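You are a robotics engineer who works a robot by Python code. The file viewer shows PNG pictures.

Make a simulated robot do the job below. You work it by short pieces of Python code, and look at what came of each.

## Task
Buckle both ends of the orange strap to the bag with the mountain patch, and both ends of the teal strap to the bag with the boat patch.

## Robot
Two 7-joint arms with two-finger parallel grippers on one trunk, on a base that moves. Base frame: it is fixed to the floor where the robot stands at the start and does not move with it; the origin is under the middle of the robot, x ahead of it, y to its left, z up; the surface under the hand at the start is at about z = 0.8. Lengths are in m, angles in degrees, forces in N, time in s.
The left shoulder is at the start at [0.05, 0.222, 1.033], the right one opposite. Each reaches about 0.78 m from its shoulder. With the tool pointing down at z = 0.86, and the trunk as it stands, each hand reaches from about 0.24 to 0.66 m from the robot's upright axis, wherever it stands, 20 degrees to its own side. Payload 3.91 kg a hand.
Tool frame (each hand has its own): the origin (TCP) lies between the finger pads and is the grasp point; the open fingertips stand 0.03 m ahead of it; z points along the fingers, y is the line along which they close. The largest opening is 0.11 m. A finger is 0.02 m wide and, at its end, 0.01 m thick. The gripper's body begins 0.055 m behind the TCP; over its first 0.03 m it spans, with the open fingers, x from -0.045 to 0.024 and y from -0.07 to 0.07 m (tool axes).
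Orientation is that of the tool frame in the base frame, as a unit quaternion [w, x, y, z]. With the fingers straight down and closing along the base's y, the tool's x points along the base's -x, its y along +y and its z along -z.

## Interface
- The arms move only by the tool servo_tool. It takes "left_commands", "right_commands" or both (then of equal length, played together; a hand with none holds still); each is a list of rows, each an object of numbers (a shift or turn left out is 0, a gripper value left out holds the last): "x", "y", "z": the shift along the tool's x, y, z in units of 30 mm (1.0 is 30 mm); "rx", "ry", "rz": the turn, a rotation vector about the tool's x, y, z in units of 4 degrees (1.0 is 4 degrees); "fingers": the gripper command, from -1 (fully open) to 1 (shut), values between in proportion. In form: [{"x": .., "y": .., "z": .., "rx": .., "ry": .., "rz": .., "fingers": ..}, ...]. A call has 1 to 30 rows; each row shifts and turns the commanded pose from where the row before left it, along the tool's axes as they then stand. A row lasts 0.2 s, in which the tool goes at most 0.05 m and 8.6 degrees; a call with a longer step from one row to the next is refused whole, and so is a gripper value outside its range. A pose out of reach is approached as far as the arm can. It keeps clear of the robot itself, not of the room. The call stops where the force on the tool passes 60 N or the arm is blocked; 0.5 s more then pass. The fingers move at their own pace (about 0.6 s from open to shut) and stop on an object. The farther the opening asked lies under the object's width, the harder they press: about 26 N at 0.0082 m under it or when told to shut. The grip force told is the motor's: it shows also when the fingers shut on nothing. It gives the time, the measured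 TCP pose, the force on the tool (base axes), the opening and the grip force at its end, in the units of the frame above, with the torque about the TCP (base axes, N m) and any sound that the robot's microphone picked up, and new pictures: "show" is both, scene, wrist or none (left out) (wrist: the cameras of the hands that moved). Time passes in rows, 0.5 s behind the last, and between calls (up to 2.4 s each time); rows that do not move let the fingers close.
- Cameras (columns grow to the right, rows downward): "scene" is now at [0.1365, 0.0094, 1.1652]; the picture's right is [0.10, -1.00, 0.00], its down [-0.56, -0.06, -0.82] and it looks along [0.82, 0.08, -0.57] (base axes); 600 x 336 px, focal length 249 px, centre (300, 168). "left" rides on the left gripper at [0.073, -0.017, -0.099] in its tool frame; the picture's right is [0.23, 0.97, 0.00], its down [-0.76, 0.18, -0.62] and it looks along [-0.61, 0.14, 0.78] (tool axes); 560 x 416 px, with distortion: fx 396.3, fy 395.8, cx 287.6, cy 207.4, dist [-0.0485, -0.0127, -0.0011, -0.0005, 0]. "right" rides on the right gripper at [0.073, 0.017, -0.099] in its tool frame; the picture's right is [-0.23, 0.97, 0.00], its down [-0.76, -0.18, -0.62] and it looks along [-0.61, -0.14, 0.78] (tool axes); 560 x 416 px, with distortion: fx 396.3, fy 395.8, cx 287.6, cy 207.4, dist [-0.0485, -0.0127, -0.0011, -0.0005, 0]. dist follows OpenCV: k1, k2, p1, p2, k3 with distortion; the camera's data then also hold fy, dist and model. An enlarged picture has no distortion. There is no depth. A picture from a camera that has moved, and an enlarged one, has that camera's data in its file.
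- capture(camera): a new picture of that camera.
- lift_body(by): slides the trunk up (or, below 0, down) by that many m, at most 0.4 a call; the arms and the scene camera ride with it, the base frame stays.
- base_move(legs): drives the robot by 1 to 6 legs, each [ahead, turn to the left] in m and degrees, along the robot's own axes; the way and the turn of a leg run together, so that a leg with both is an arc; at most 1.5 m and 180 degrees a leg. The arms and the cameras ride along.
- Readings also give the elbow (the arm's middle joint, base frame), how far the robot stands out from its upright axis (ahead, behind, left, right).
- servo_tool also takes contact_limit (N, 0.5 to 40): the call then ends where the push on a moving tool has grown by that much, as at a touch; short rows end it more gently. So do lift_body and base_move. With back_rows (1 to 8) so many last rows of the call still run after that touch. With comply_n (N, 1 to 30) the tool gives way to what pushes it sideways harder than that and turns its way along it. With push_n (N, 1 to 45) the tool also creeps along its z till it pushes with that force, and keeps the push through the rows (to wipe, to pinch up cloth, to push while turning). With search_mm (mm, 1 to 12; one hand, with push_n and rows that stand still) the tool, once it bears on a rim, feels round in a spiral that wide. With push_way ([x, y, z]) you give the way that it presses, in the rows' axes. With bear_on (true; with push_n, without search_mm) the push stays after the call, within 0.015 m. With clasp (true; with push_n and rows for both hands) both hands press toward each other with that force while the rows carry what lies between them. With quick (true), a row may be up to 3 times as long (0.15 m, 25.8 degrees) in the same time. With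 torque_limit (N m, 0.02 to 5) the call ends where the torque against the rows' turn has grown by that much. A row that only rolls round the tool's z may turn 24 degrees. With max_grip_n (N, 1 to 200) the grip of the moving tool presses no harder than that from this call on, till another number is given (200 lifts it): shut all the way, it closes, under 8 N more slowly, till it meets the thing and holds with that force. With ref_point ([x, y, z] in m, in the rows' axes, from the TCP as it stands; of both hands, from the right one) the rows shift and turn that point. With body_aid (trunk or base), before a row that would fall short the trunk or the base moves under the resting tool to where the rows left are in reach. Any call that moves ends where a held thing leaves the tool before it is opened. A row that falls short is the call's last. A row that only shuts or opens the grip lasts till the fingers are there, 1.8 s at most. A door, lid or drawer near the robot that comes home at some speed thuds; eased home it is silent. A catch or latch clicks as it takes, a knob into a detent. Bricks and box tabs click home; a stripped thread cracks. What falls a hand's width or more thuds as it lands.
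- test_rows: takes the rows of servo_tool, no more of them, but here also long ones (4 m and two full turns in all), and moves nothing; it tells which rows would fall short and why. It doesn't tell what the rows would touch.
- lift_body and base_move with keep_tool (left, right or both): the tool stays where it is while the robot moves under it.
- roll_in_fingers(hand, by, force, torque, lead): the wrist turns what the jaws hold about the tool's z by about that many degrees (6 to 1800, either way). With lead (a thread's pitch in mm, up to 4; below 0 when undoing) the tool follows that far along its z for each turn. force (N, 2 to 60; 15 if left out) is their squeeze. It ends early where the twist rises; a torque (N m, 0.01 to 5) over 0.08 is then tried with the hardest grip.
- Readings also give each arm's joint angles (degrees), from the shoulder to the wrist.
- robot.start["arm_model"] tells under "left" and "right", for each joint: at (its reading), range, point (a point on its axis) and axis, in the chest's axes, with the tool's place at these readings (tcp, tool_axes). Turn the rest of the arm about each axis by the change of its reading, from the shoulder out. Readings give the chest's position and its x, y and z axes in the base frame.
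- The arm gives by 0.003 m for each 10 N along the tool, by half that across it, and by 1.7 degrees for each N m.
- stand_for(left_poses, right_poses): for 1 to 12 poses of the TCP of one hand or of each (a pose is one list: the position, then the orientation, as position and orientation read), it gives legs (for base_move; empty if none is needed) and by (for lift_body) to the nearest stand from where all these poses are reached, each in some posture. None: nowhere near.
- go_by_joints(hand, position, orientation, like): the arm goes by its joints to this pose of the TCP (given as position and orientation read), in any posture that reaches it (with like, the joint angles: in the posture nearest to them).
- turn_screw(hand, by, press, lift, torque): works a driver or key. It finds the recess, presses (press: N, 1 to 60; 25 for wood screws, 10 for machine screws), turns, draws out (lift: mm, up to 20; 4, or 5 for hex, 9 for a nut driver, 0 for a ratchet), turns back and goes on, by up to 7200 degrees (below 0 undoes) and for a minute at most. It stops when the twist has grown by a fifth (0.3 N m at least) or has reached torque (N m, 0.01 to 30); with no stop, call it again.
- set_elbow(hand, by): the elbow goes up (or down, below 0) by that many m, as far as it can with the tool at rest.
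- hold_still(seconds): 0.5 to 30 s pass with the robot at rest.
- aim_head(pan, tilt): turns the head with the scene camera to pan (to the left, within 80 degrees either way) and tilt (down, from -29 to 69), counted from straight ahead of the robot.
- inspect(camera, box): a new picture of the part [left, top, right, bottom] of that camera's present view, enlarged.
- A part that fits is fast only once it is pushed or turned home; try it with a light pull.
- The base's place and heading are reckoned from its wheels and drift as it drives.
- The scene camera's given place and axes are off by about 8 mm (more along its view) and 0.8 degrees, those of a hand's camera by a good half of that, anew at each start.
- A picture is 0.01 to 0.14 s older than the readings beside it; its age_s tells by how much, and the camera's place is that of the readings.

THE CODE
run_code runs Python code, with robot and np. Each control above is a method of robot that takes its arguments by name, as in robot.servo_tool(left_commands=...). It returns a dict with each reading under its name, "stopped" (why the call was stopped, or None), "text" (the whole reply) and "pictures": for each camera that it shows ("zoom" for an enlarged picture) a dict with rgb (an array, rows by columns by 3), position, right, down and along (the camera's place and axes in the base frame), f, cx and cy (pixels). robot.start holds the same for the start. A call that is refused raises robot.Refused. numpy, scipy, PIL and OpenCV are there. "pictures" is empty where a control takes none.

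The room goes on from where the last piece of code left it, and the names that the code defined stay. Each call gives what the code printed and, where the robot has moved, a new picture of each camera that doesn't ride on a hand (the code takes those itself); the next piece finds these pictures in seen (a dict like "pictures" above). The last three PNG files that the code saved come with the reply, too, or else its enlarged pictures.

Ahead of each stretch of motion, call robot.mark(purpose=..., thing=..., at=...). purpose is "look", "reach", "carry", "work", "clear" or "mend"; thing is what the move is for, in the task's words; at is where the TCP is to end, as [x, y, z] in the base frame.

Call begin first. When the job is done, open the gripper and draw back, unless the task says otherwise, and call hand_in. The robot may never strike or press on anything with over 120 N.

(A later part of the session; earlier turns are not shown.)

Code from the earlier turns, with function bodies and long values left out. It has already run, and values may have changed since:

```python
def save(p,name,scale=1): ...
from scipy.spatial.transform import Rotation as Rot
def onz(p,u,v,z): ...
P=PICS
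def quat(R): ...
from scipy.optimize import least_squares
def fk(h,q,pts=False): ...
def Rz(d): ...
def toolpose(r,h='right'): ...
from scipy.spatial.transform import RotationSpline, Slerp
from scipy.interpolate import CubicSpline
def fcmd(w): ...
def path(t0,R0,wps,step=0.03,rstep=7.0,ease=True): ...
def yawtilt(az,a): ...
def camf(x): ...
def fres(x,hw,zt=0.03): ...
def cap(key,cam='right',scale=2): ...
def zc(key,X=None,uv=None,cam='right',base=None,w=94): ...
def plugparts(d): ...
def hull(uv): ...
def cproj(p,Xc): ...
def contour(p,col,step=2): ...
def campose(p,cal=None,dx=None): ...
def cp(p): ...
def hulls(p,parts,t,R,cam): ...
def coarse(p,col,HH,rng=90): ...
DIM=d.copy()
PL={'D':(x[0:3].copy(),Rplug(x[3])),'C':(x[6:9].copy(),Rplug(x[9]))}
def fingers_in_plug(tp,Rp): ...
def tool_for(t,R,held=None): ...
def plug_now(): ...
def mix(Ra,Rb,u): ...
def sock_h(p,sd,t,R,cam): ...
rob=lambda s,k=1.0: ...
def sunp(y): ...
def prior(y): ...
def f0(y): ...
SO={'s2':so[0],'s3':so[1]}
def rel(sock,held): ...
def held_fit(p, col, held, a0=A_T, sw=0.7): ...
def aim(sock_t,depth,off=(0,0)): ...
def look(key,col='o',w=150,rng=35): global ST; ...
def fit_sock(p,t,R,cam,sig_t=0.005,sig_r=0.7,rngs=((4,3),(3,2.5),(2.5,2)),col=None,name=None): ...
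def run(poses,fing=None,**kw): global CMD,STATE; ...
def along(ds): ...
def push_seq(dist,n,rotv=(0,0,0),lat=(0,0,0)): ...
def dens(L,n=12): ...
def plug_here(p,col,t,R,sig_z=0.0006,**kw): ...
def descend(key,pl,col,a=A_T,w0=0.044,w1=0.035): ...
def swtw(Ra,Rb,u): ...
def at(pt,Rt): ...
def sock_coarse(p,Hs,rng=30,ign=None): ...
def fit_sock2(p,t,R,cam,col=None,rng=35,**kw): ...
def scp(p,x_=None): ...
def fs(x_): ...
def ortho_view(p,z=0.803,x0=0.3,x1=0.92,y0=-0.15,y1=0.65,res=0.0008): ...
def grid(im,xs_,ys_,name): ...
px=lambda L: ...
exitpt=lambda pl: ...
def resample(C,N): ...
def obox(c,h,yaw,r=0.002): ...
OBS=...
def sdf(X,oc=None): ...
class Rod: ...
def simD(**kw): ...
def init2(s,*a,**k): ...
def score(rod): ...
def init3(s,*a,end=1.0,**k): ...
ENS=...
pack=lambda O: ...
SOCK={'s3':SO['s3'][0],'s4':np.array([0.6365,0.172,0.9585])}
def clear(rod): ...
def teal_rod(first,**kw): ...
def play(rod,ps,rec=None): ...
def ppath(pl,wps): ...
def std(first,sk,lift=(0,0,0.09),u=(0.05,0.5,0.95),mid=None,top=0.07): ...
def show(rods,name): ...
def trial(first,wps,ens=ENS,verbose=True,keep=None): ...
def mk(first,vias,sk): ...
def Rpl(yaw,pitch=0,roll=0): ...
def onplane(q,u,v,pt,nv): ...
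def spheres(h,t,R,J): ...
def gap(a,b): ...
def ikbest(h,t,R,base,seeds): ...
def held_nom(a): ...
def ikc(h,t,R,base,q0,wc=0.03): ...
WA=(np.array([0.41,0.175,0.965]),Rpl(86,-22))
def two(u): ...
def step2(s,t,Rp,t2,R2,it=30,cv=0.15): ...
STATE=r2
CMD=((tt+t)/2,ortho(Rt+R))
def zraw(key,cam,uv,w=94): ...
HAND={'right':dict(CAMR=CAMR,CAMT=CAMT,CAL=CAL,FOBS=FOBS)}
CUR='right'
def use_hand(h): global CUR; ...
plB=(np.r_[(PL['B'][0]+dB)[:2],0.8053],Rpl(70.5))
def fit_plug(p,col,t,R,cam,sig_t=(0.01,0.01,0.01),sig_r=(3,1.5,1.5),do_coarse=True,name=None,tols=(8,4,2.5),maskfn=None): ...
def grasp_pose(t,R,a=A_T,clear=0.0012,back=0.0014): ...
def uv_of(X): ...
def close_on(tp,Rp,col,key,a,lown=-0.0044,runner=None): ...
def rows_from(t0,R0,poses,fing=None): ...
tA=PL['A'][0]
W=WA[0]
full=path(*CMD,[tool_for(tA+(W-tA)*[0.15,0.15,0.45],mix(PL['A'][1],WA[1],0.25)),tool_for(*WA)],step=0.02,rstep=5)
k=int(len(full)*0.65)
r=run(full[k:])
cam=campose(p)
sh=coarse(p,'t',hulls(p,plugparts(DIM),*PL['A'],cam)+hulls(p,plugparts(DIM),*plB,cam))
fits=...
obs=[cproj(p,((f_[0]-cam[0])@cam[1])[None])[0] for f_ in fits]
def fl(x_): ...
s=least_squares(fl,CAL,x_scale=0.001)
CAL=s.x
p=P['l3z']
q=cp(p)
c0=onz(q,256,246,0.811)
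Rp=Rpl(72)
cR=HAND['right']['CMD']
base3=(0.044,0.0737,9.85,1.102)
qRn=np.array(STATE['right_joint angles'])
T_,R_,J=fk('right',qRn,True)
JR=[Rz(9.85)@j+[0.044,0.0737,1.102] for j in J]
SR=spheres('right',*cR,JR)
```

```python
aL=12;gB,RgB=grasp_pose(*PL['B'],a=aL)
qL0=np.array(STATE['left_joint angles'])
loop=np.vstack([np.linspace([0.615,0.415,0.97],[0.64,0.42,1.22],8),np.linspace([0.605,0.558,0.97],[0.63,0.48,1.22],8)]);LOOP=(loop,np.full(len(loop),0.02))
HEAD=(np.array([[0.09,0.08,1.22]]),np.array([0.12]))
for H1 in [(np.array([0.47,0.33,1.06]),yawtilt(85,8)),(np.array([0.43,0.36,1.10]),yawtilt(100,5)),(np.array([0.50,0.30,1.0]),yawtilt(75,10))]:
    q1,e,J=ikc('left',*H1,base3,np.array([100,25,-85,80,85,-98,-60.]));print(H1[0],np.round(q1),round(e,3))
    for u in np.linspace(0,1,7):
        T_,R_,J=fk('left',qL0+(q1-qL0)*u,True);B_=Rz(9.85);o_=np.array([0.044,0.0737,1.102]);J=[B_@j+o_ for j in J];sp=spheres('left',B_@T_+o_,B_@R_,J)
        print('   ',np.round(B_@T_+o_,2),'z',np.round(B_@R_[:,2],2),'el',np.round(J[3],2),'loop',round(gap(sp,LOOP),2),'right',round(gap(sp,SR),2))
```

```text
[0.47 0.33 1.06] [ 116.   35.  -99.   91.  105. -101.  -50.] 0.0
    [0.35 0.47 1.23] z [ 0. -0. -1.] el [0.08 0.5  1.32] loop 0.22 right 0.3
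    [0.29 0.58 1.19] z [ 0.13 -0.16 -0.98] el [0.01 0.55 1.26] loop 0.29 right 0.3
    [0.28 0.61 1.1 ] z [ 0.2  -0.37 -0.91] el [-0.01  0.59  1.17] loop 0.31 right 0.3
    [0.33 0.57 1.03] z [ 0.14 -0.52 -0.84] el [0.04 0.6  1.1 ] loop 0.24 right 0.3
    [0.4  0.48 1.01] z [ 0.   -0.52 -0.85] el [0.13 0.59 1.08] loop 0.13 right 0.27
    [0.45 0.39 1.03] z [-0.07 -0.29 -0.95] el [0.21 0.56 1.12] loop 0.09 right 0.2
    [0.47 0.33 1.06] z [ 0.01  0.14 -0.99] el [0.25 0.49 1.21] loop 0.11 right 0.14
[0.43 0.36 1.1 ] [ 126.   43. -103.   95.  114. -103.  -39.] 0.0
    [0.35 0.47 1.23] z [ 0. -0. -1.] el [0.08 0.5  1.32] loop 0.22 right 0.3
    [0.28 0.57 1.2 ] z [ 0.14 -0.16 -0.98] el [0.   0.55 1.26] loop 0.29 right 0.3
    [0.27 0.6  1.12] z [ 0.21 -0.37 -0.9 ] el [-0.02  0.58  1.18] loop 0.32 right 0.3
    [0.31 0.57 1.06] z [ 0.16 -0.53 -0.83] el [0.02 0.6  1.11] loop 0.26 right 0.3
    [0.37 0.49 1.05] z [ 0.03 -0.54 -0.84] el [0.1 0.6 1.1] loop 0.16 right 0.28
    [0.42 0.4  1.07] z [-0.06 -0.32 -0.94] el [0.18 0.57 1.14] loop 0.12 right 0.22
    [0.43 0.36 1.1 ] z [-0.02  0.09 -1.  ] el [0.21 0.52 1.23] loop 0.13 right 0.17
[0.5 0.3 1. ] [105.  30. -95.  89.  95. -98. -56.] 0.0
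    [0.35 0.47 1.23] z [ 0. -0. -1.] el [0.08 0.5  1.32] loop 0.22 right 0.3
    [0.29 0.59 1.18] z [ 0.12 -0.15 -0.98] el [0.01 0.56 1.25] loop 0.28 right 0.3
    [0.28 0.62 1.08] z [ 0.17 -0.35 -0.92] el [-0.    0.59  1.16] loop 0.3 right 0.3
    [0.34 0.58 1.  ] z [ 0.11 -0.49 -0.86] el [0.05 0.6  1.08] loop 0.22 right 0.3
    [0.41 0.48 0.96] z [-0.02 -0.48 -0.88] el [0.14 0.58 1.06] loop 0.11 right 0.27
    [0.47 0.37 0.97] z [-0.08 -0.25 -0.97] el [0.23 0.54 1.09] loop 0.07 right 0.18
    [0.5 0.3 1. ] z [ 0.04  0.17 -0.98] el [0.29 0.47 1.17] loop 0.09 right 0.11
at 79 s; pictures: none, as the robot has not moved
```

```python
H1=(np.array([0.475,0.325,1.055]),yawtilt(83,8));q1,e,J=ikc('left',*H1,base3,np.array([100,25,-85,80,85,-98,-60.]))
robot.mark(purpose='reach',thing='teal strap, second end',at=[float(v) for v in gB])
STATE=r=robot.go_by_joints(hand='left',position=[float(v) for v in H1[0]],orientation=quat(H1[1]),like=[float(v) for v in q1]);print(r['text'])
CMD=H1
def report(r,h,tg):
    t,R=toolpose(r,h)
    print(h,'pos',t,'err mm',np.round((t-tg[0])*1000,1),'rot err',np.round(np.degrees(Rot.from_matrix(R@tg[1].T).as_rotvec()),2),'F',r[h+'_wrist_force'],'T',r[h+'_torque'],'w',r[h+'_width'],'g',r[h+'_grip_force'],'q',r[h+'_joint angles'])
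def extra(r):
    ex=[l for l in r['text'].split('\n') if not l.startswith(('left_','right_','chest','head','stands','trunk','robot x','time_s','right joints','left joints'))]
    print(' stopped',r['stopped'],ex,'chest',r['chest position'])
def run(poses,fing=None,**kw):
    global STATE,CMD
    STATE=r=robot.servo_tool(**{CUR+'_commands':rows_from(*CMD,poses,fing)},**kw);report(r,CUR,poses[-1]);extra(r)
    CMD=poses[-1] if r['stopped'] is None else (toolpose(r,CUR)[0],poses[-1][1]);return r
def go(wps,fing=None,step=0.03,rstep=7.0,ease=True,**kw):
    ps=path(*CMD,wps,step,rstep,ease)
    if fing is not None and np.ndim(fing): fing=np.linspace(fing[0],fing[1],len(ps)+1)[1:]
    return run(ps,fing,**kw)
report(r,'left',H1);cap('l4','left')
```

```text
time_s: 84.1
left_position: [0.4748, 0.326, 1.0555]
left_orientation: [-0.045, 0.748, 0.66, 0.052]
left_wrist_force: [0.0, -0.7, 0.6]
left_torque: [0.03, -0.02, 0.01]
left_width: 0.1101
left_grip_force: 0.1
left_joint angles: [111.5, 35.0, -93.3, 91.0, 101.6, -103.6, -51.3]
left_elbow: [0.266, 0.4934, 1.196]
right_position: [0.4073, 0.1427, 0.9813]
right_orientation: [-0.287, 0.663, 0.618, 0.308]
right_wrist_force: [1.4, 0.8, -0.1]
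right_torque: [-0.02, -0.01, 0.04]
right_width: 0.0259
right_grip_force: 25.7
right_joint angles: [84.8, 44.5, -83.9, 126.7, -97.8, 44.7, 8.3]
right_elbow: [0.3851, -0.2909, 1.0819]
trunk travel left (down, up): [-0.344, 0.139]
robot x, y, heading: [0.0437, 0.0682, 9.8]
stands out: [0.537, 0.293, 0.44, 0.478]
chest position: [0.0448, 0.0732, 1.1014]
chest axes: [[0.9853, 0.1707, 0.0], [-0.1707, 0.9853, -0.0001], [-0.0001, 0.0001, 1.0]]
head pan, tilt: [10.1, 35.0]
left pos [0.4748 0.326  1.0555] err mm [-0.2  1.   0.5] rot err [-0.12 -0.06 -0.16] F [0.0, -0.7, 0.6] T [0.03, -0.02, 0.01] w 0.1101 g 0.1 q [111.5, 35.0, -93.3, 91.0, 101.6, -103.6, -51.3]
at 84 s; pictures: scene, l4.png
```

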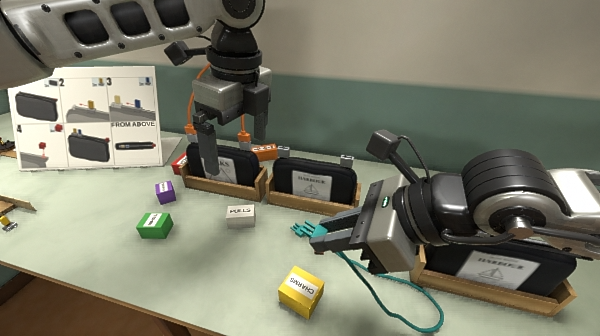

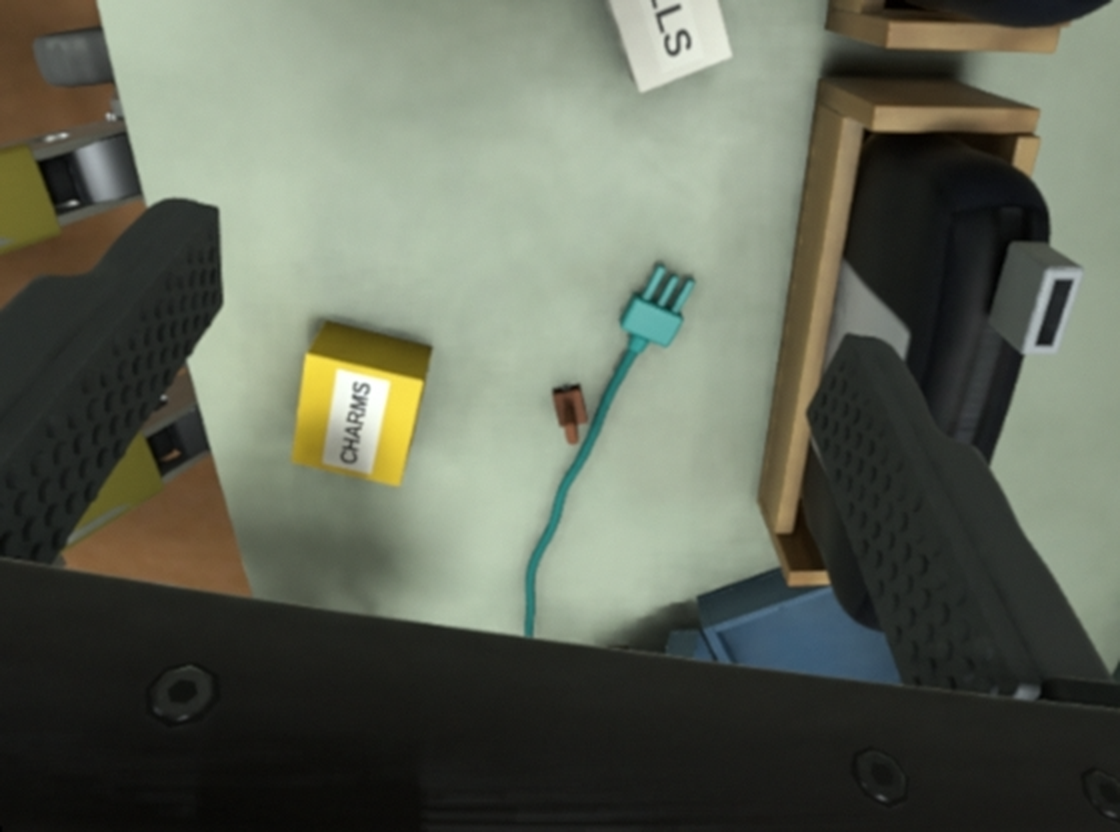

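```python
p=zc('l4_B',uv=(328,155),cam='left',w=94);pl1=plug_here(p,'t',*PL['B'],sig_z=0.002)
p=zc('l4_s3',uv=(517,148),cam='left',w=94);s3L=fit_sock2(p,*SO['s3'],campose(p),rng=50,name='os.png',sig_r=0.7);print(s3L[0],SO['s3'][0])
p=zc('l4_sl',uv=(290,205),cam='left',w=94)
PL['B']=(np.r_[pl1[0][:2],0.8053],pl1[1]);gB,RgB=grasp_pose(*PL['B'],a=aL,clear=0.003)
wps=[(np.array([0.512,0.275,0.96]),mix(CMD[1],RgB,0.7)),(gB+[-0.003,0.006,0.05],RgB),(gB,RgB)]
ps=path(*CMD,wps,step=0.025);print(len(ps),robot.test_rows(left_commands=rows_from(*CMD,ps))['text'])
```

```text
plug fit: n 544 rms px 0.75 shift(p,w,n) mm [-2.44  1.35  1.1 ] rot(p,w,n) deg [-0.31 -0.5   1.26] edge 0.2
[0.538  0.2458 0.8064] [70.4705 -0.4972 -0.3191]
 coarse [-15.  10.]
 sock fit n 160 163 median px 0.25 shift mm [ 1.09  0.56 -0.7 ] rot [ 0.03  0.33 -0.27]
[0.6215 0.3139 0.958 ] [0.6222 0.3153 0.9586]
12 every row is in reach
at 84 s; pictures: scene, l4_s3.png, os.png, l4_sl.png
```

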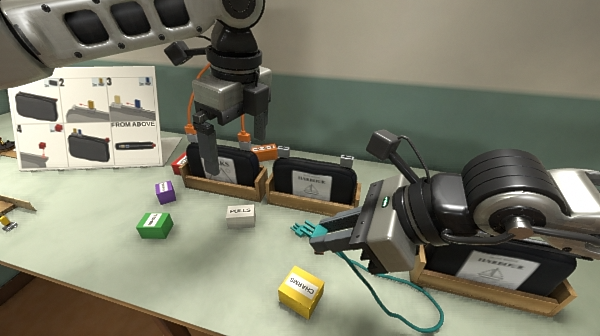

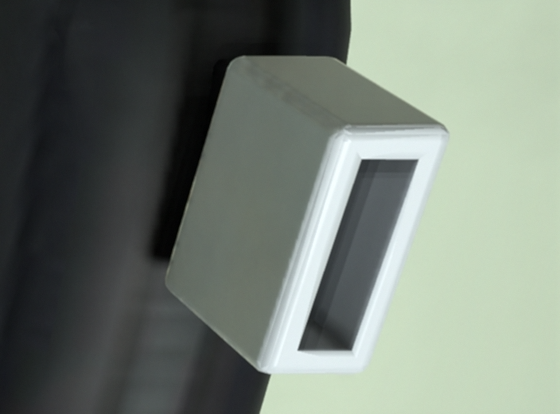

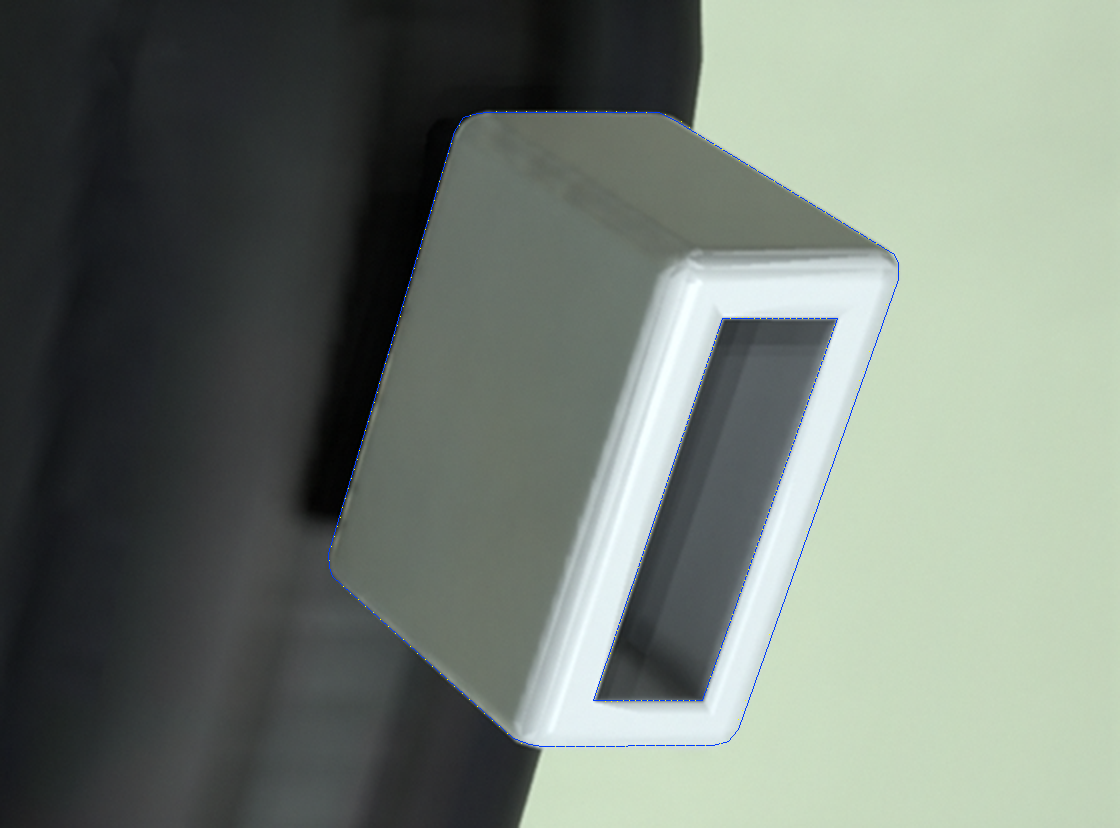

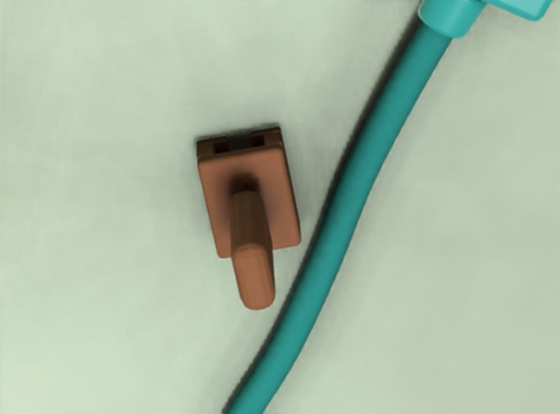

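```python
fg=np.interp(np.arange(len(ps)),[0,4,len(ps)-3],[fcmd(0.095),fcmd(0.045),fcmd(0.037)])
robot.mark(purpose='reach',thing='teal strap, second end',at=[float(v) for v in gB])
r=run(ps,fing=fg)
tp,Rp=RgB.T@(PL['B'][0]-gB),RgB.T@PL['B'][1]
p=zc('l5',uv=uv_of(tp),w=175,cam='left')
tp,Rp=fit_plug(p,'t',tp,Rp,camf(CAL),name='o.png',sig_r=(5,0.5,0.5));fingers_in_plug(tp,Rp);cap('l5f','left')
```

```text
left pos [0.5309 0.2286 0.8336] err mm [-1.4 -1.2 -0.3] rot err [-0.01 -0.24  0.02] F [-0.3, 0.0, -0.5] T [0.0, -0.03, -0.03] w 0.0369 g 0.1 q [90.5, 13.7, -106.9, 77.5, 83.9, -80.5, -53.8]
 stopped None [] chest [0.0443, 0.0729, 1.1024]
 plug fit: n 862 rms px 0.92 shift(p,w,n) mm [-0.46 -0.42 -0.34] rot(p,w,n) deg [-0.98 -0.83  0.1 ] edge 0.35
   front corner [-0.92  0.4   1.59]
   low corner [-19.76   0.5   -2.13]
at 87 s; pictures: scene, l5.png, o.png, l5f.png
```

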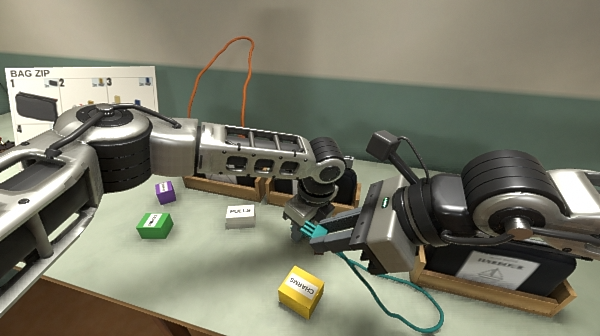

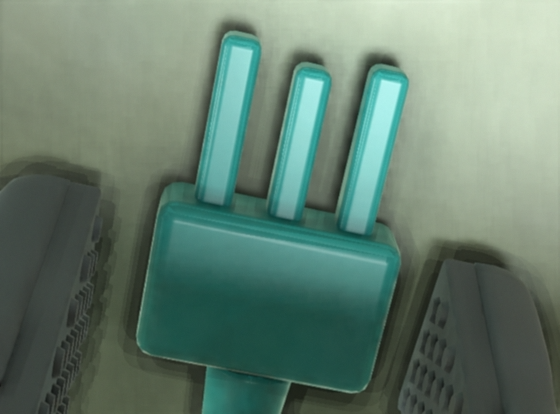

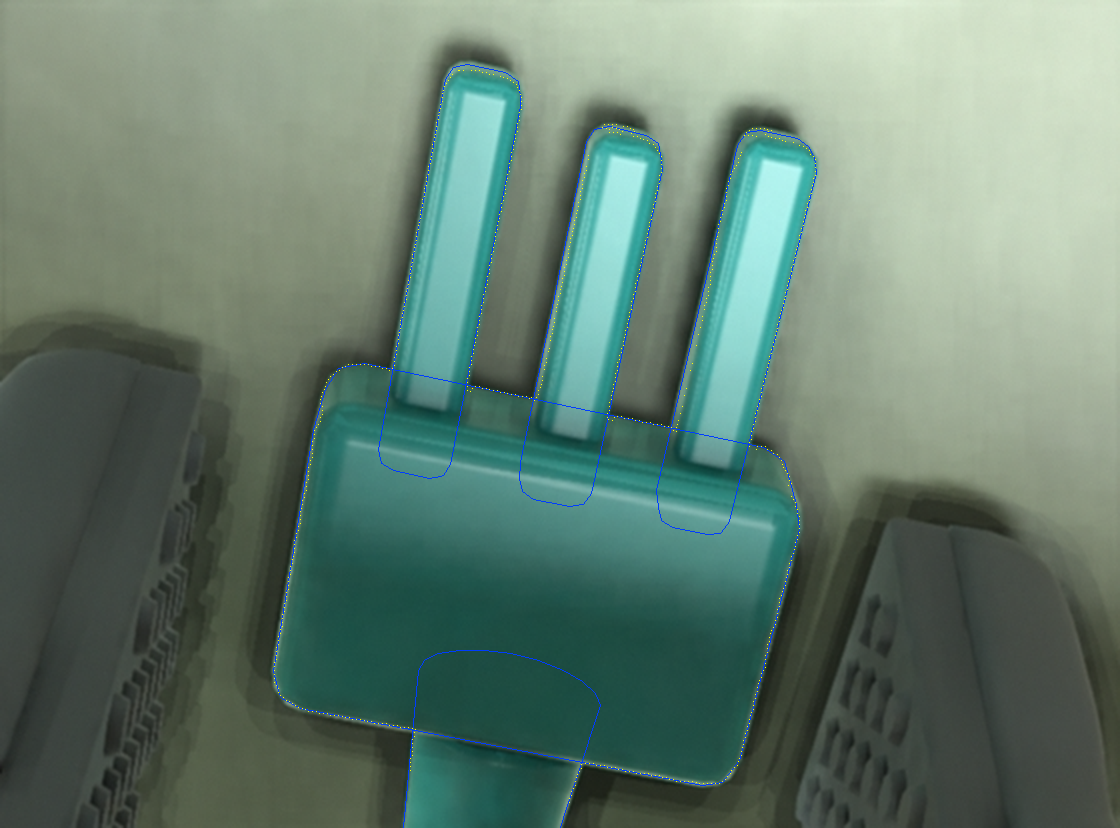

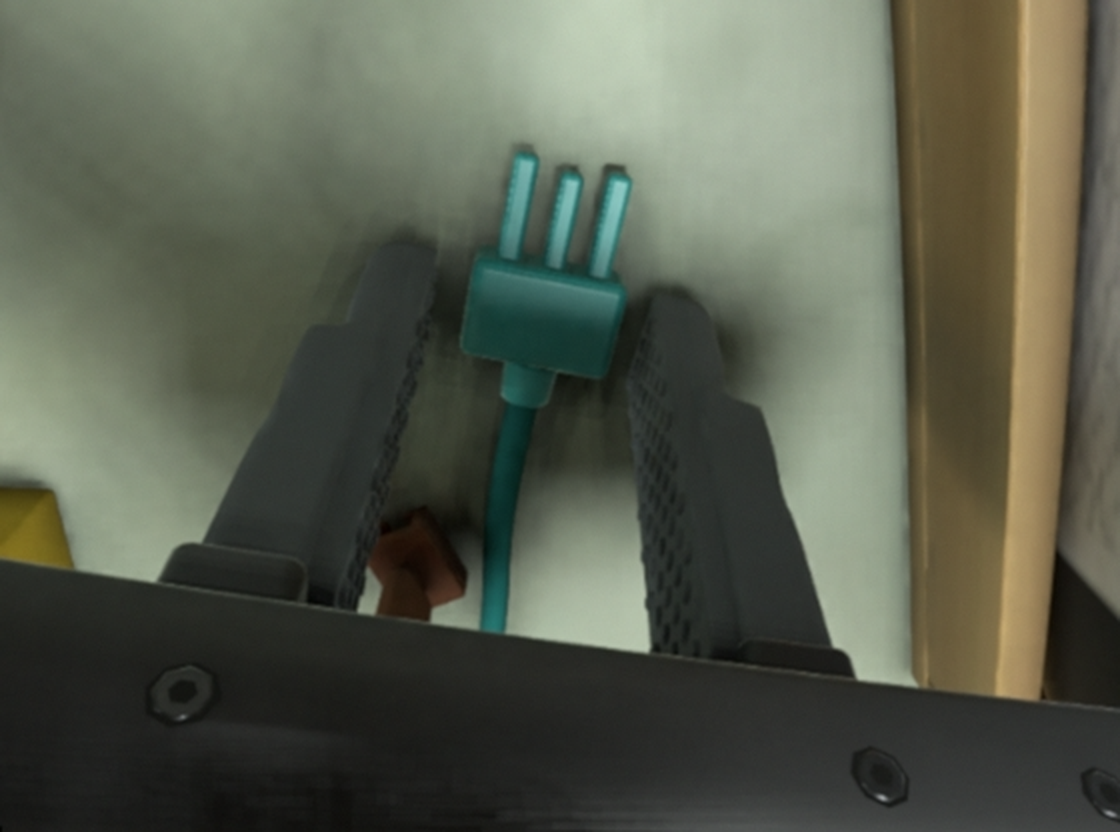

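```python
def close_on(tp,Rp,col,key,a,lown=-0.0044,back=0.0015):
    low=Rp.T@(np.array([-0.0096,0,0.03])-tp);fr=Rp.T@(np.array([0.0096,0,0.03])-tp)
    d=np.array([-back-fr[0],-(low[1]+fr[1])/2,lown-low[2]]);print(d)
    g2=CMD[0]+CMD[1]@Rp@d
    r=run([(g2,CMD[1])]*2,fing=[fcmd(0.031),1.0])
    p=zc(key,uv=uv_of(tp),w=175,cam=CUR)
    H=held_fit(p,col,(tp-Rp@d,Rp),a0=a,sw=0.3);fingers_in_plug(*H);return H
HELD=close_on(tp,Rp,'t','l6',aL,lown=-0.0039)
```

```text
[-0.0006 -0.0004 -0.0018]
left pos [0.5321 0.2284 0.8335] err mm [-0.5 -0.7  1.4] rot err [-0.04 -0.4   0.  ] F [-1.9, 0.9, 2.7] T [0.03, 0.02, 0.0] w 0.0257 g 25.9 q [90.3, 13.6, -106.9, 77.3, 83.8, -80.4, -53.8]
 stopped None [] chest [0.0442, 0.0729, 1.1024]
 plug fit: n 803 rms px 0.91 shift(p,w,n) mm [-0.46  0.18 -0.38] rot(p,w,n) deg [-0.04 -0.13  0.29] edge 0.68
   front corner [-1.04 -0.23  0.17]
   low corner [-19.83  -0.13  -3.77]
at 88 s; pictures: scene, l6.png, o.png
```

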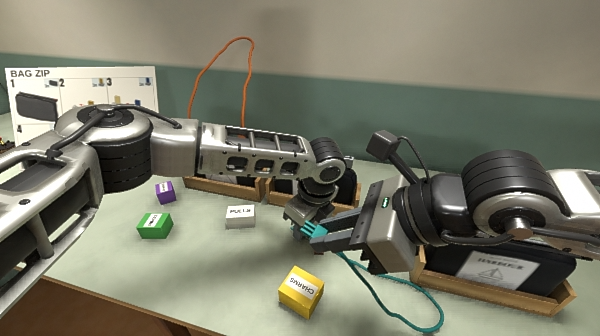

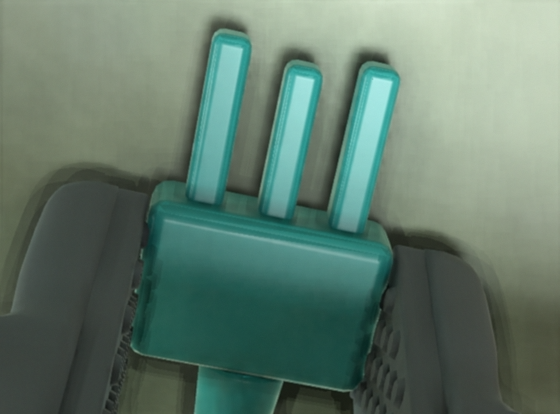

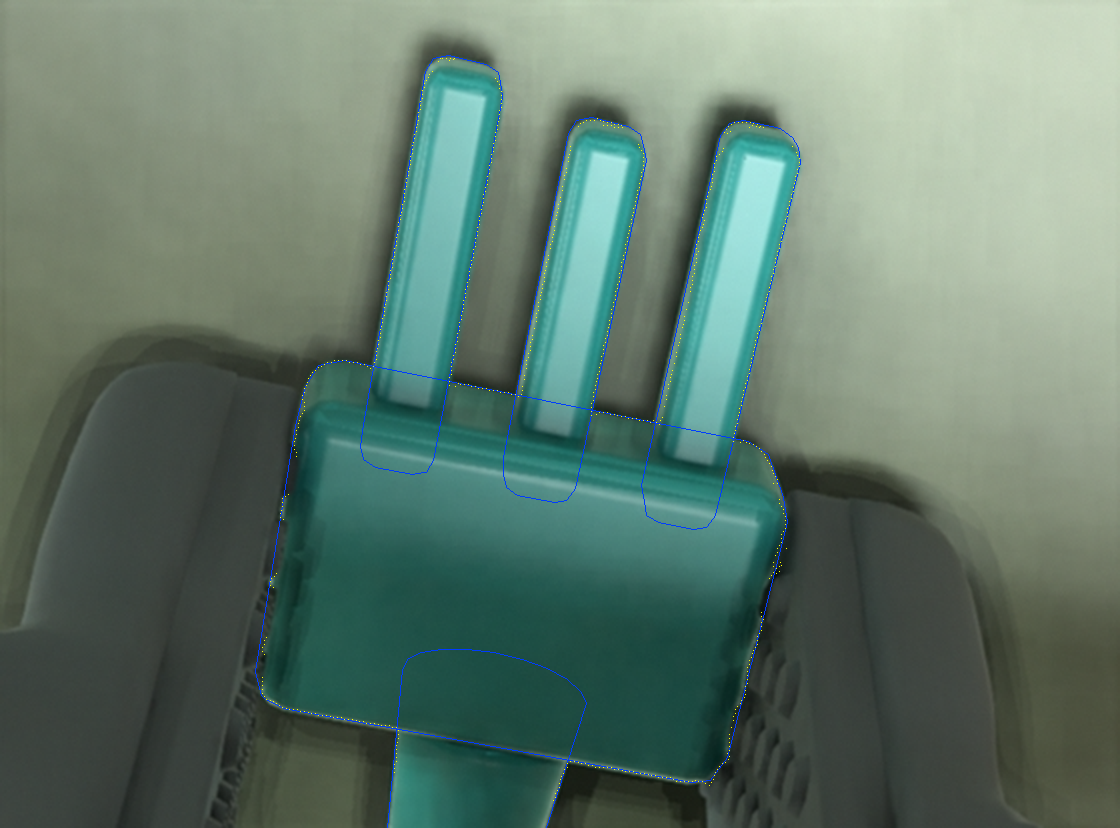

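```python
use_hand('right');A0=plug_now();HRr=HELD;cR=CMD
use_hand('left');B0=plug_now();HLl=HELD;cL=CMD
print(A0[0],B0[0])
SOCK['s3']=s3L[0].copy();SOCK['s4']=SOCK['s3']+0.144*np.array([0.098,-0.995,0]);Rs3=SO['s3'][1]
def carry(KA,KB,us):
    f=lambda K:(CubicSpline(us,[k[0] for k in K],bc_type='natural'),RotationSpline(us,Rot.from_matrix([k[1] for k in K])))
    (ta,ra),(tb,rb)=f(KA),f(KB)
    return lambda u:((ta(u),ra(u).as_matrix()),(tb(u),rb(u).as_matrix()))
def kf(x,y,z,yaw,pitch): return (np.array([x,y,z]),Rpl(yaw,pitch))
BAGS=pack(OBS[:6]);ALLO=pack(OBS)
def evalc(fn,ens=ENS,n=60):
    out=[]
    for ie,kw in enumerate(ens):
        (m,tB,eB,rod),=trial('A',[(tA+(WA[0]-tA)*[0.15,0.15,0.45],mix(PL['A'][1],WA[1],0.25)),WA],ens=[kw],verbose=False)
        for i in range(3): step2(rod,*fn(0)[0],*fn(0)[1])
        qR_=np.array(STATE['right_joint angles']);qL=np.array(STATE['left_joint angles']);log=[]
        for i,u in enumerate(np.linspace(0,1,n+1)):
            A_,B_=fn(u);step2(rod,*A_,*B_);X=dens(rod.pts()[0],3)
            row=[clear(rod)[0],(sdf(X,ALLO)[0]-0.003).min()]
            if ie==0 and i%5==0:
                pr,pl_=tool_for(*A_,HRr),tool_for(*B_,HLl);qR_,e,JR=ikc('right',*pr,base3,qR_);qL,eL,JL=ikc('left',*pl_,base3,qL)
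                sR,sL=spheres('right',*pr,JR),spheres('left',*pl_,JL)
                print(round(u,2),'R',np.round(qR_),round(e,2),'L',np.round(qL),round(eL,2),'gap',round(gap(sL,sR),3),'loop',round(gap(sL,LOOP),3),'obs',round((sdf(sL[0][8:],ALLO)[0]-sL[1][8:]).min(),3),round((sdf(sR[0][8:],ALLO)[0]-sR[1][8:]).min(),3),'head',round(min(gap(sR,HEAD),gap(sL,HEAD)),2))
                if i%10==0: out.append(rod.pts()[0])
            log.append(row)
        L=np.round(np.array(log)*1000).astype(int);print(' slider',L[:20:1,0]);print(' obst',L[::2,1],'end bend',np.round(rod.pts()[0][13],2))
    show(out,'sim.png')
us=[0,0.12,0.25,0.45,0.68,0.88,1]
KA=[A0,kf(0.408,0.172,0.982,87,-17),kf(0.407,0.172,1.01,91,-5),kf(0.425,0.19,1.06,108,30),kf(0.51,0.175,1.07,150,66),(np.array([0.61,0.158,1.03]),Rpl(180,86)),(SOCK['s4']+[0,0,0.028],Rs3)]
KB=[B0,kf(0.546,0.254,0.86,71,0),kf(0.555,0.272,0.945,78,7),kf(0.56,0.305,1.05,108,36),kf(0.575,0.335,1.07,150,68),(np.array([0.605,0.325,1.03]),Rpl(180,86)),(SOCK['s3']+[0,0,0.028],Rs3)]
fn=carry(KA,KB,us);evalc(fn)
```

```text
[0.41  0.175 0.965] [0.5379 0.2449 0.8046]
0.0 R [ 85.  45. -84. 127. -98.  44.   8.] 0.0 L [  90.   13. -107.   77.   84.  -81.  -54.] 0.0 gap 0.039 loop 0.103 obs 0.022 0.114 head 0.08
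0.08 R [ 88.  43. -83. 126. -93.  49.   8.] 0.0 L [  94.   14. -105.   77.   86.  -84.  -56.] 0.0 gap 0.039 loop 0.097 obs 0.023 0.124 head 0.08
0.17 R [ 93.  41. -82. 123. -87.  55.   6.] 0.0 L [  98.   16. -102.   75.   91.  -88.  -59.] 0.0 gap 0.053 loop 0.086 obs 0.043 0.141 head 0.08
0.25 R [ 99.  34. -81. 116. -79.  66.   3.] 0.0 L [102.  18. -97.  71.  97. -93. -60.] 0.0 gap 0.073 loop 0.066 obs 0.081 0.171 head 0.08
0.33 R [106.  23. -81. 103. -71.  81.  -3.] 0.0 L [104.  22. -92.  65. 105. -95. -57.] 0.0 gap 0.074 loop 0.053 obs 0.121 0.209 head 0.08
0.42 R [113.   9. -85.  86. -66.  96. -14.] 0.0 L [105.  29. -87.  65. 112. -92. -48.] 0.0 gap 0.06 loop 0.044 obs 0.158 0.236 head 0.08
0.5 R [125.  -3. -99.  72. -60. 101. -34.] 0.0 L [104.  39. -83.  73. 115. -82. -36.] 0.0 gap 0.058 loop 0.03 obs 0.182 0.246 head 0.06
0.58 R [ 131.  -10. -108.   68.  -63.  101.  -53.] 0.0 L [102.  50. -82.  86. 112. -67. -21.] 0.0 gap 0.052 loop 0.036 obs 0.194 0.246 head 0.04
0.67 R [ 131.   -9. -110.   75.  -76.   96.  -65.] 0.0 L [100.  57. -83. 100.  96. -50.   2.] 0.0 gap 0.049 loop 0.043 obs 0.191 0.232 head 0.05
0.75 R [ 132.   -3. -114.   86.  -90.   85.  -71.] 0.0 L [ 92.  59. -80. 111.  62. -45.  37.] 0.0 gap 0.049 loop 0.038 obs 0.173 0.21 head 0.06
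0.83 R [ 130.    2. -120.   95. -106.   73.  -72.] 0.0 L [ 82.  54. -76. 117.  30. -55.  63.] 0.0 gap 0.047 loop 0.039 obs 0.145 0.171 head 0.06
0.92 R [ 127.    4. -125.   97. -119.   67.  -68.] 0.0 L [ 75.  48. -77. 116.  12. -62.  75.] 0.0 gap 0.038 loop 0.043 obs 0.115 0.132 head 0.07
1.0 R [ 121.    3. -127.   96. -130.   65.  -64.] 0.0 L [ 70.  43. -79. 113.  -1. -64.  81.] 0.0 gap 0.02 loop 0.048 obs 0.086 0.097 head 0.07
 slider [  6   7   9  13  13  14  17  22  29  37  44  52  61  69  76  81  85  92 100 110]
 obst [ -4  -2  -3  -1  -2  -4  -2   8  27  26  15   2   0   0  37  69  85 105 128 140 139 136 133 128 121 114 102  89  76  63  50] end bend [0.79 0.25 1.2 ]
 slider [ 7  7  9 13 13 14 16 21 27 34 41 48 57 63 71 76 80 82 85 90]
 obst [ -5  -3  -3  -1  -3  -4  -5   4  23  35  32  23  14   6  11  33  44  62  85 104 119 133 130 125 119 112 102  89  76  63  50] end bend [0.87 0.26 1.09]
 slider [ 6  7  9 12 13 14 16 21 27 35 42 49 58 65 72 77 80 82 85 90]
 obst [ -4  -2  -3   0  -2  -4  -2   6  26  41  37  28  19  12  10  35  43  58  78  99 115 131 132 127 120 113 102  89  76  63  50] end bend [0.86 0.25 1.07]
at 88 s; pictures: sim.png
```

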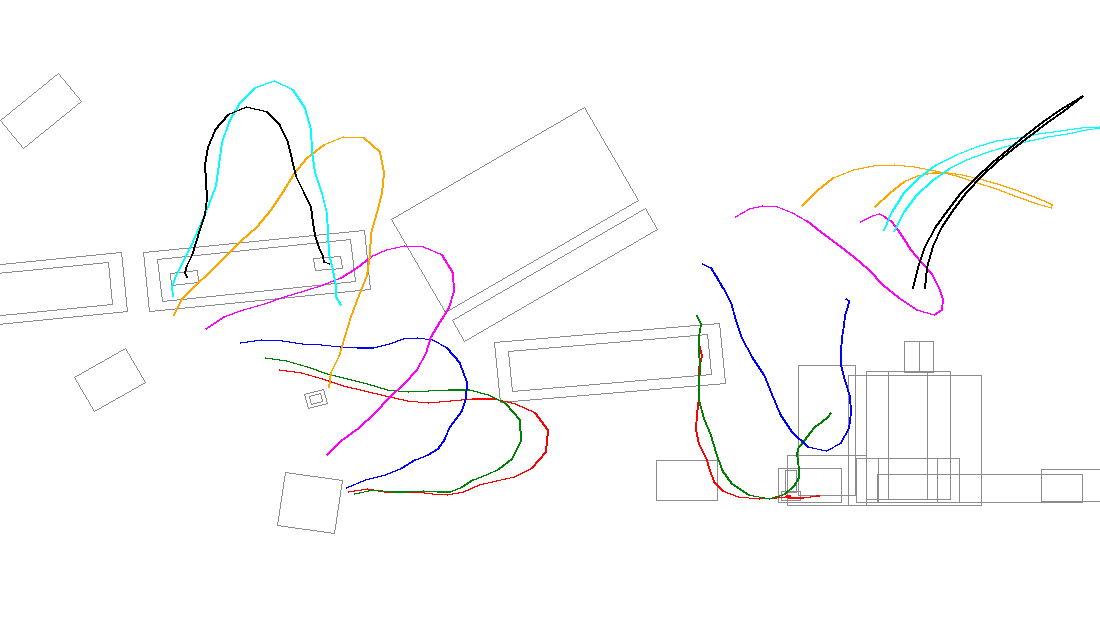

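```python
us=[0,0.11,0.23,0.44,0.68,0.88,1]
KA=[A0,kf(0.408,0.172,0.985,86,-17),kf(0.405,0.178,1.02,86,-3),kf(0.405,0.215,1.085,90,38),kf(0.50,0.185,1.085,143,68),(np.array([0.61,0.152,1.035]),Rpl(179,86)),(SOCK['s4']+[0,0,0.028],Rs3)]
KB=[B0,kf(0.546,0.254,0.86,71,0),kf(0.551,0.268,0.95,73,9),kf(0.55,0.29,1.075,88,42),kf(0.57,0.33,1.085,143,70),(np.array([0.603,0.325,1.035]),Rpl(179,86)),(SOCK['s3']+[0,0,0.028],Rs3)]
fn=carry(KA,KB,us);evalc(fn,ens=ENS[::2])
n=30;w=np.ones(n);w[0]=w[-1]=0.5;U=np.minimum(np.cumsum(w)/w.sum(),1)
psR=[tool_for(*fn(u)[0],HRr) for u in U];psL=[tool_for(*fn(u)[1],HLl) for u in U]
rR,rL=rows_from(*cR,psR),rows_from(*cL,psL)
for rw in (rR,rL): print(max(np.linalg.norm([q['x'],q['y'],q['z']])*30 for q in rw),max(np.linalg.norm([q['rx'],q['ry'],q['rz']])*4 for q in rw))
print(robot.test_rows(left_commands=rL,right_commands=rR)['text'])
```

```text
0.0 R [ 85.  45. -84. 127. -98.  44.   8.] 0.0 L [  90.   13. -107.   77.   84.  -81.  -54.] 0.0 gap 0.039 loop 0.103 obs 0.022 0.114 head 0.08
0.08 R [ 89.  43. -83. 126. -93.  49.   9.] 0.0 L [  94.   14. -105.   77.   87.  -84.  -56.] 0.0 gap 0.04 loop 0.096 obs 0.024 0.127 head 0.08
0.17 R [ 95.  39. -82. 123. -87.  58.  10.] 0.0 L [  99.   17. -101.   76.   92.  -89.  -60.] 0.0 gap 0.057 loop 0.082 obs 0.05 0.153 head 0.08
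0.25 R [104.  28. -81. 113. -77.  72.  11.] 0.0 L [102.  20. -94.  70. 101. -94. -66.] 0.0 gap 0.071 loop 0.059 obs 0.101 0.201 head 0.08
0.33 R [112.  13. -82.  95. -68.  89.  11.] 0.0 L [106.  22. -92.  62. 114. -97. -71.] 0.0 gap 0.057 loop 0.039 obs 0.146 0.242 head 0.08
0.42 R [124.  -4. -94.  72. -55. 101.  -2.] 0.0 L [108.  26. -90.  56. 125. -97. -69.] 0.0 gap 0.042 loop 0.033 obs 0.18 0.275 head 0.06
0.5 R [ 132.  -18. -108.   54.  -49.  109.  -26.] 0.0 L [107.  36. -87.  63. 130. -88. -58.] 0.0 gap 0.04 loop 0.026 obs 0.198 0.271 head 0.03
0.58 R [ 131.  -21. -109.   52.  -61.  112.  -47.] 0.0 L [106.  48. -86.  79. 128. -68. -40.] 0.0 gap 0.034 loop 0.037 obs 0.206 0.26 head 0.02
0.67 R [ 134.  -16. -113.   66.  -71.  101.  -63.] 0.0 L [107.  58. -91.  97. 112. -46. -14.] 0.0 gap 0.036 loop 0.052 obs 0.202 0.242 head 0.03
0.75 R [ 133.   -6. -114.   83.  -88.   88.  -70.] 0.0 L [100.  60. -87. 111.  69. -39.  32.] 0.0 gap 0.045 loop 0.042 obs 0.183 0.219 head 0.05
0.83 R [ 131.    2. -120.   94. -104.   75.  -71.] 0.0 L [ 88.  55. -82. 117.  33. -51.  64.] 0.0 gap 0.051 loop 0.042 obs 0.152 0.176 head 0.06
0.92 R [ 127.    4. -125.   97. -119.   67.  -68.] 0.0 L [ 80.  49. -82. 116.  13. -60.  77.] 0.0 gap 0.043 loop 0.043 obs 0.118 0.134 head 0.07
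1.0 R [ 121.    3. -127.   96. -130.   65.  -64.] 0.0 L [ 74.  44. -84. 113.  -1. -64.  85.] 0.0 gap 0.02 loop 0.048 obs 0.086 0.097 head 0.07
 slider [  6   7  10  13  14  15  20  26  35  44  53  63  71  78  84  92 101 111 121 132]
 obst [ -4  -3  -2   0  -4   0  13  32  34  34  37  32  41  62  85 109 132 142 153 161 157 151 145 138 130 121 107  93  79  65  50] end bend [0.79 0.25 1.21]
 slider [  6   7   9  13  14  15  18  24  33  42  50  59  67  74  78  80  85  91  98 106]
 obst [ -4  -2  -2   0  -4   0  10  34  53  54  55  50  41  39  44  59  77  92  96 108 127 144 144 137 129 120 107  93  79  65  50] end bend [0.86 0.25 1.08]
22.51931758095545 9.540347768234998
28.729578948796757 9.436601505982127
right hand would fall short: row 17, 18 (row 17: the arm would meet the robot's body; short by 0.01 m and 8.0 degrees; the last pose is in reach with the trunk moved by -0.1 m; with body_aid the robot looks for a place from which the rows are in reach)
at 88 s; pictures: scene, sim.png
```

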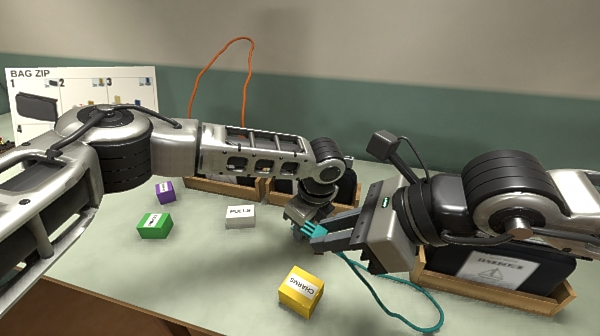

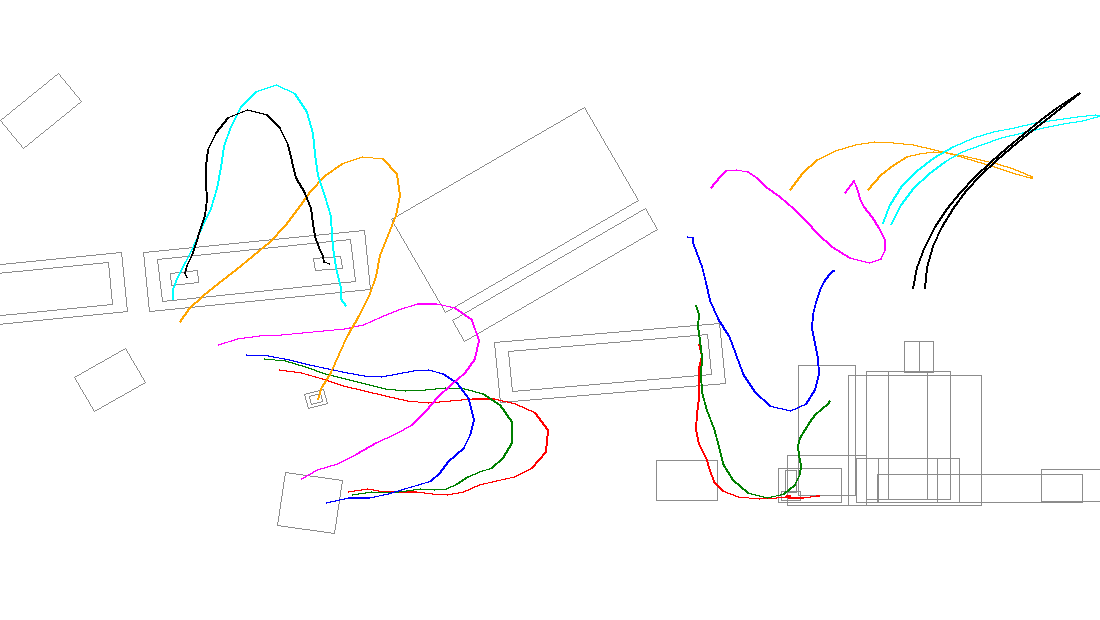

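```python
KA=[A0,kf(0.410,0.170,0.985,86,-17),kf(0.412,0.165,1.025,86,-4),kf(0.44,0.15,1.095,92,32),kf(0.54,0.135,1.09,143,66),(np.array([0.618,0.148,1.035]),Rpl(179,86)),(SOCK['s4']+[0,0,0.028],Rs3)]
KB=[B0,kf(0.546,0.254,0.86,71,0),kf(0.551,0.264,0.955,73,9),kf(0.565,0.262,1.085,92,42),kf(0.585,0.305,1.09,143,70),(np.array([0.606,0.322,1.035]),Rpl(179,86)),(SOCK['s3']+[0,0,0.028],Rs3)]
fn=carry(KA,KB,us);evalc(fn,ens=ENS[::2])
psR=[tool_for(*fn(u)[0],HRr) for u in U];psL=[tool_for(*fn(u)[1],HLl) for u in U]
print(robot.test_rows(left_commands=rows_from(*cL,psL),right_commands=rows_from(*cR,psR))['text'])
```

```text
0.0 R [ 85.  45. -84. 127. -98.  44.   8.] 0.0 L [  90.   13. -107.   77.   84.  -81.  -54.] 0.0 gap 0.039 loop 0.103 obs 0.022 0.114 head 0.08
0.08 R [ 89.  43. -83. 126. -93.  49.   8.] 0.0 L [  94.   14. -105.   77.   87.  -84.  -56.] 0.0 gap 0.04 loop 0.096 obs 0.023 0.125 head 0.08
0.17 R [ 95.  40. -81. 123. -86.  58.   8.] 0.0 L [  99.   17. -101.   76.   92.  -89.  -60.] 0.0 gap 0.057 loop 0.083 obs 0.051 0.15 head 0.08
0.25 R [103.  33. -80. 114. -76.  72.   8.] 0.0 L [103.  19. -94.  70. 101. -95. -66.] 0.0 gap 0.074 loop 0.063 obs 0.108 0.191 head 0.08
0.33 R [111.  23. -81. 100. -68.  88.   6.] 0.0 L [107.  19. -91.  59. 114. -97. -68.] 0.0 gap 0.066 loop 0.045 obs 0.156 0.236 head 0.08
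0.42 R [122.  12. -91.  83. -59.  99.  -7.] 0.0 L [108.  22. -88.  53. 123. -96. -64.] 0.0 gap 0.048 loop 0.044 obs 0.19 0.264 head 0.08
0.5 R [ 133.    0. -108.   69.  -51.  103.  -30.] 0.0 L [107.  31. -85.  61. 127. -86. -52.] 0.0 gap 0.034 loop 0.039 obs 0.202 0.263 head 0.06
0.58 R [ 137.   -8. -119.   64.  -55.  102.  -54.] 0.0 L [105.  43. -85.  77. 124. -67. -35.] 0.0 gap 0.037 loop 0.039 obs 0.201 0.25 head 0.04
0.67 R [ 136.   -6. -118.   71.  -70.   95.  -68.] 0.0 L [106.  53. -89.  95. 109. -46.  -9.] 0.0 gap 0.054 loop 0.046 obs 0.192 0.23 head 0.05
0.75 R [ 136.   -2. -121.   84.  -84.   82.  -74.] 0.0 L [ 98.  57. -85. 109.  67. -41.  33.] 0.0 gap 0.055 loop 0.053 obs 0.175 0.202 head 0.05
0.83 R [ 135.    1. -125.   94. -101.   69.  -72.] 0.0 L [ 87.  54. -80. 116.  32. -52.  64.] 0.0 gap 0.055 loop 0.046 obs 0.148 0.167 head 0.06
0.92 R [ 129.    3. -128.   97. -117.   64.  -67.] 0.0 L [ 79.  49. -81. 116.  13. -61.  77.] 0.0 gap 0.043 loop 0.044 obs 0.116 0.131 head 0.07
1.0 R [ 121.    2. -128.   96. -129.   64.  -63.] 0.0 L [ 73.  44. -82. 113.  -1. -64.  84.] 0.0 gap 0.02 loop 0.048 obs 0.086 0.097 head 0.07
 slider [  6   7  10  13  14  15  19  26  36  45  55  65  74  82  90  99 110 121 133 145]
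 obst [ -4  -2  -2  -1  -5   0  10  27  25  24  10   2  22  50  79 110 142 155 168 165 159 154 147 140 131 119 106  93  79  64  50] end bend [0.79 0.25 1.2 ]
 slider [  6   7   9  13  14  15  18  24  34  42  52  62  71  78  83  87  94 102 110 120]
 obst [ -4  -2  -2   0  -4   0   7  29  43  41  31  15  -1  12  35  60  89 109 120 136 153 152 146 138 130 119 106  93  79  64  50] end bend [0.86 0.25 1.07]
every row is in reach
at 88 s; pictures: scene, sim.png
```

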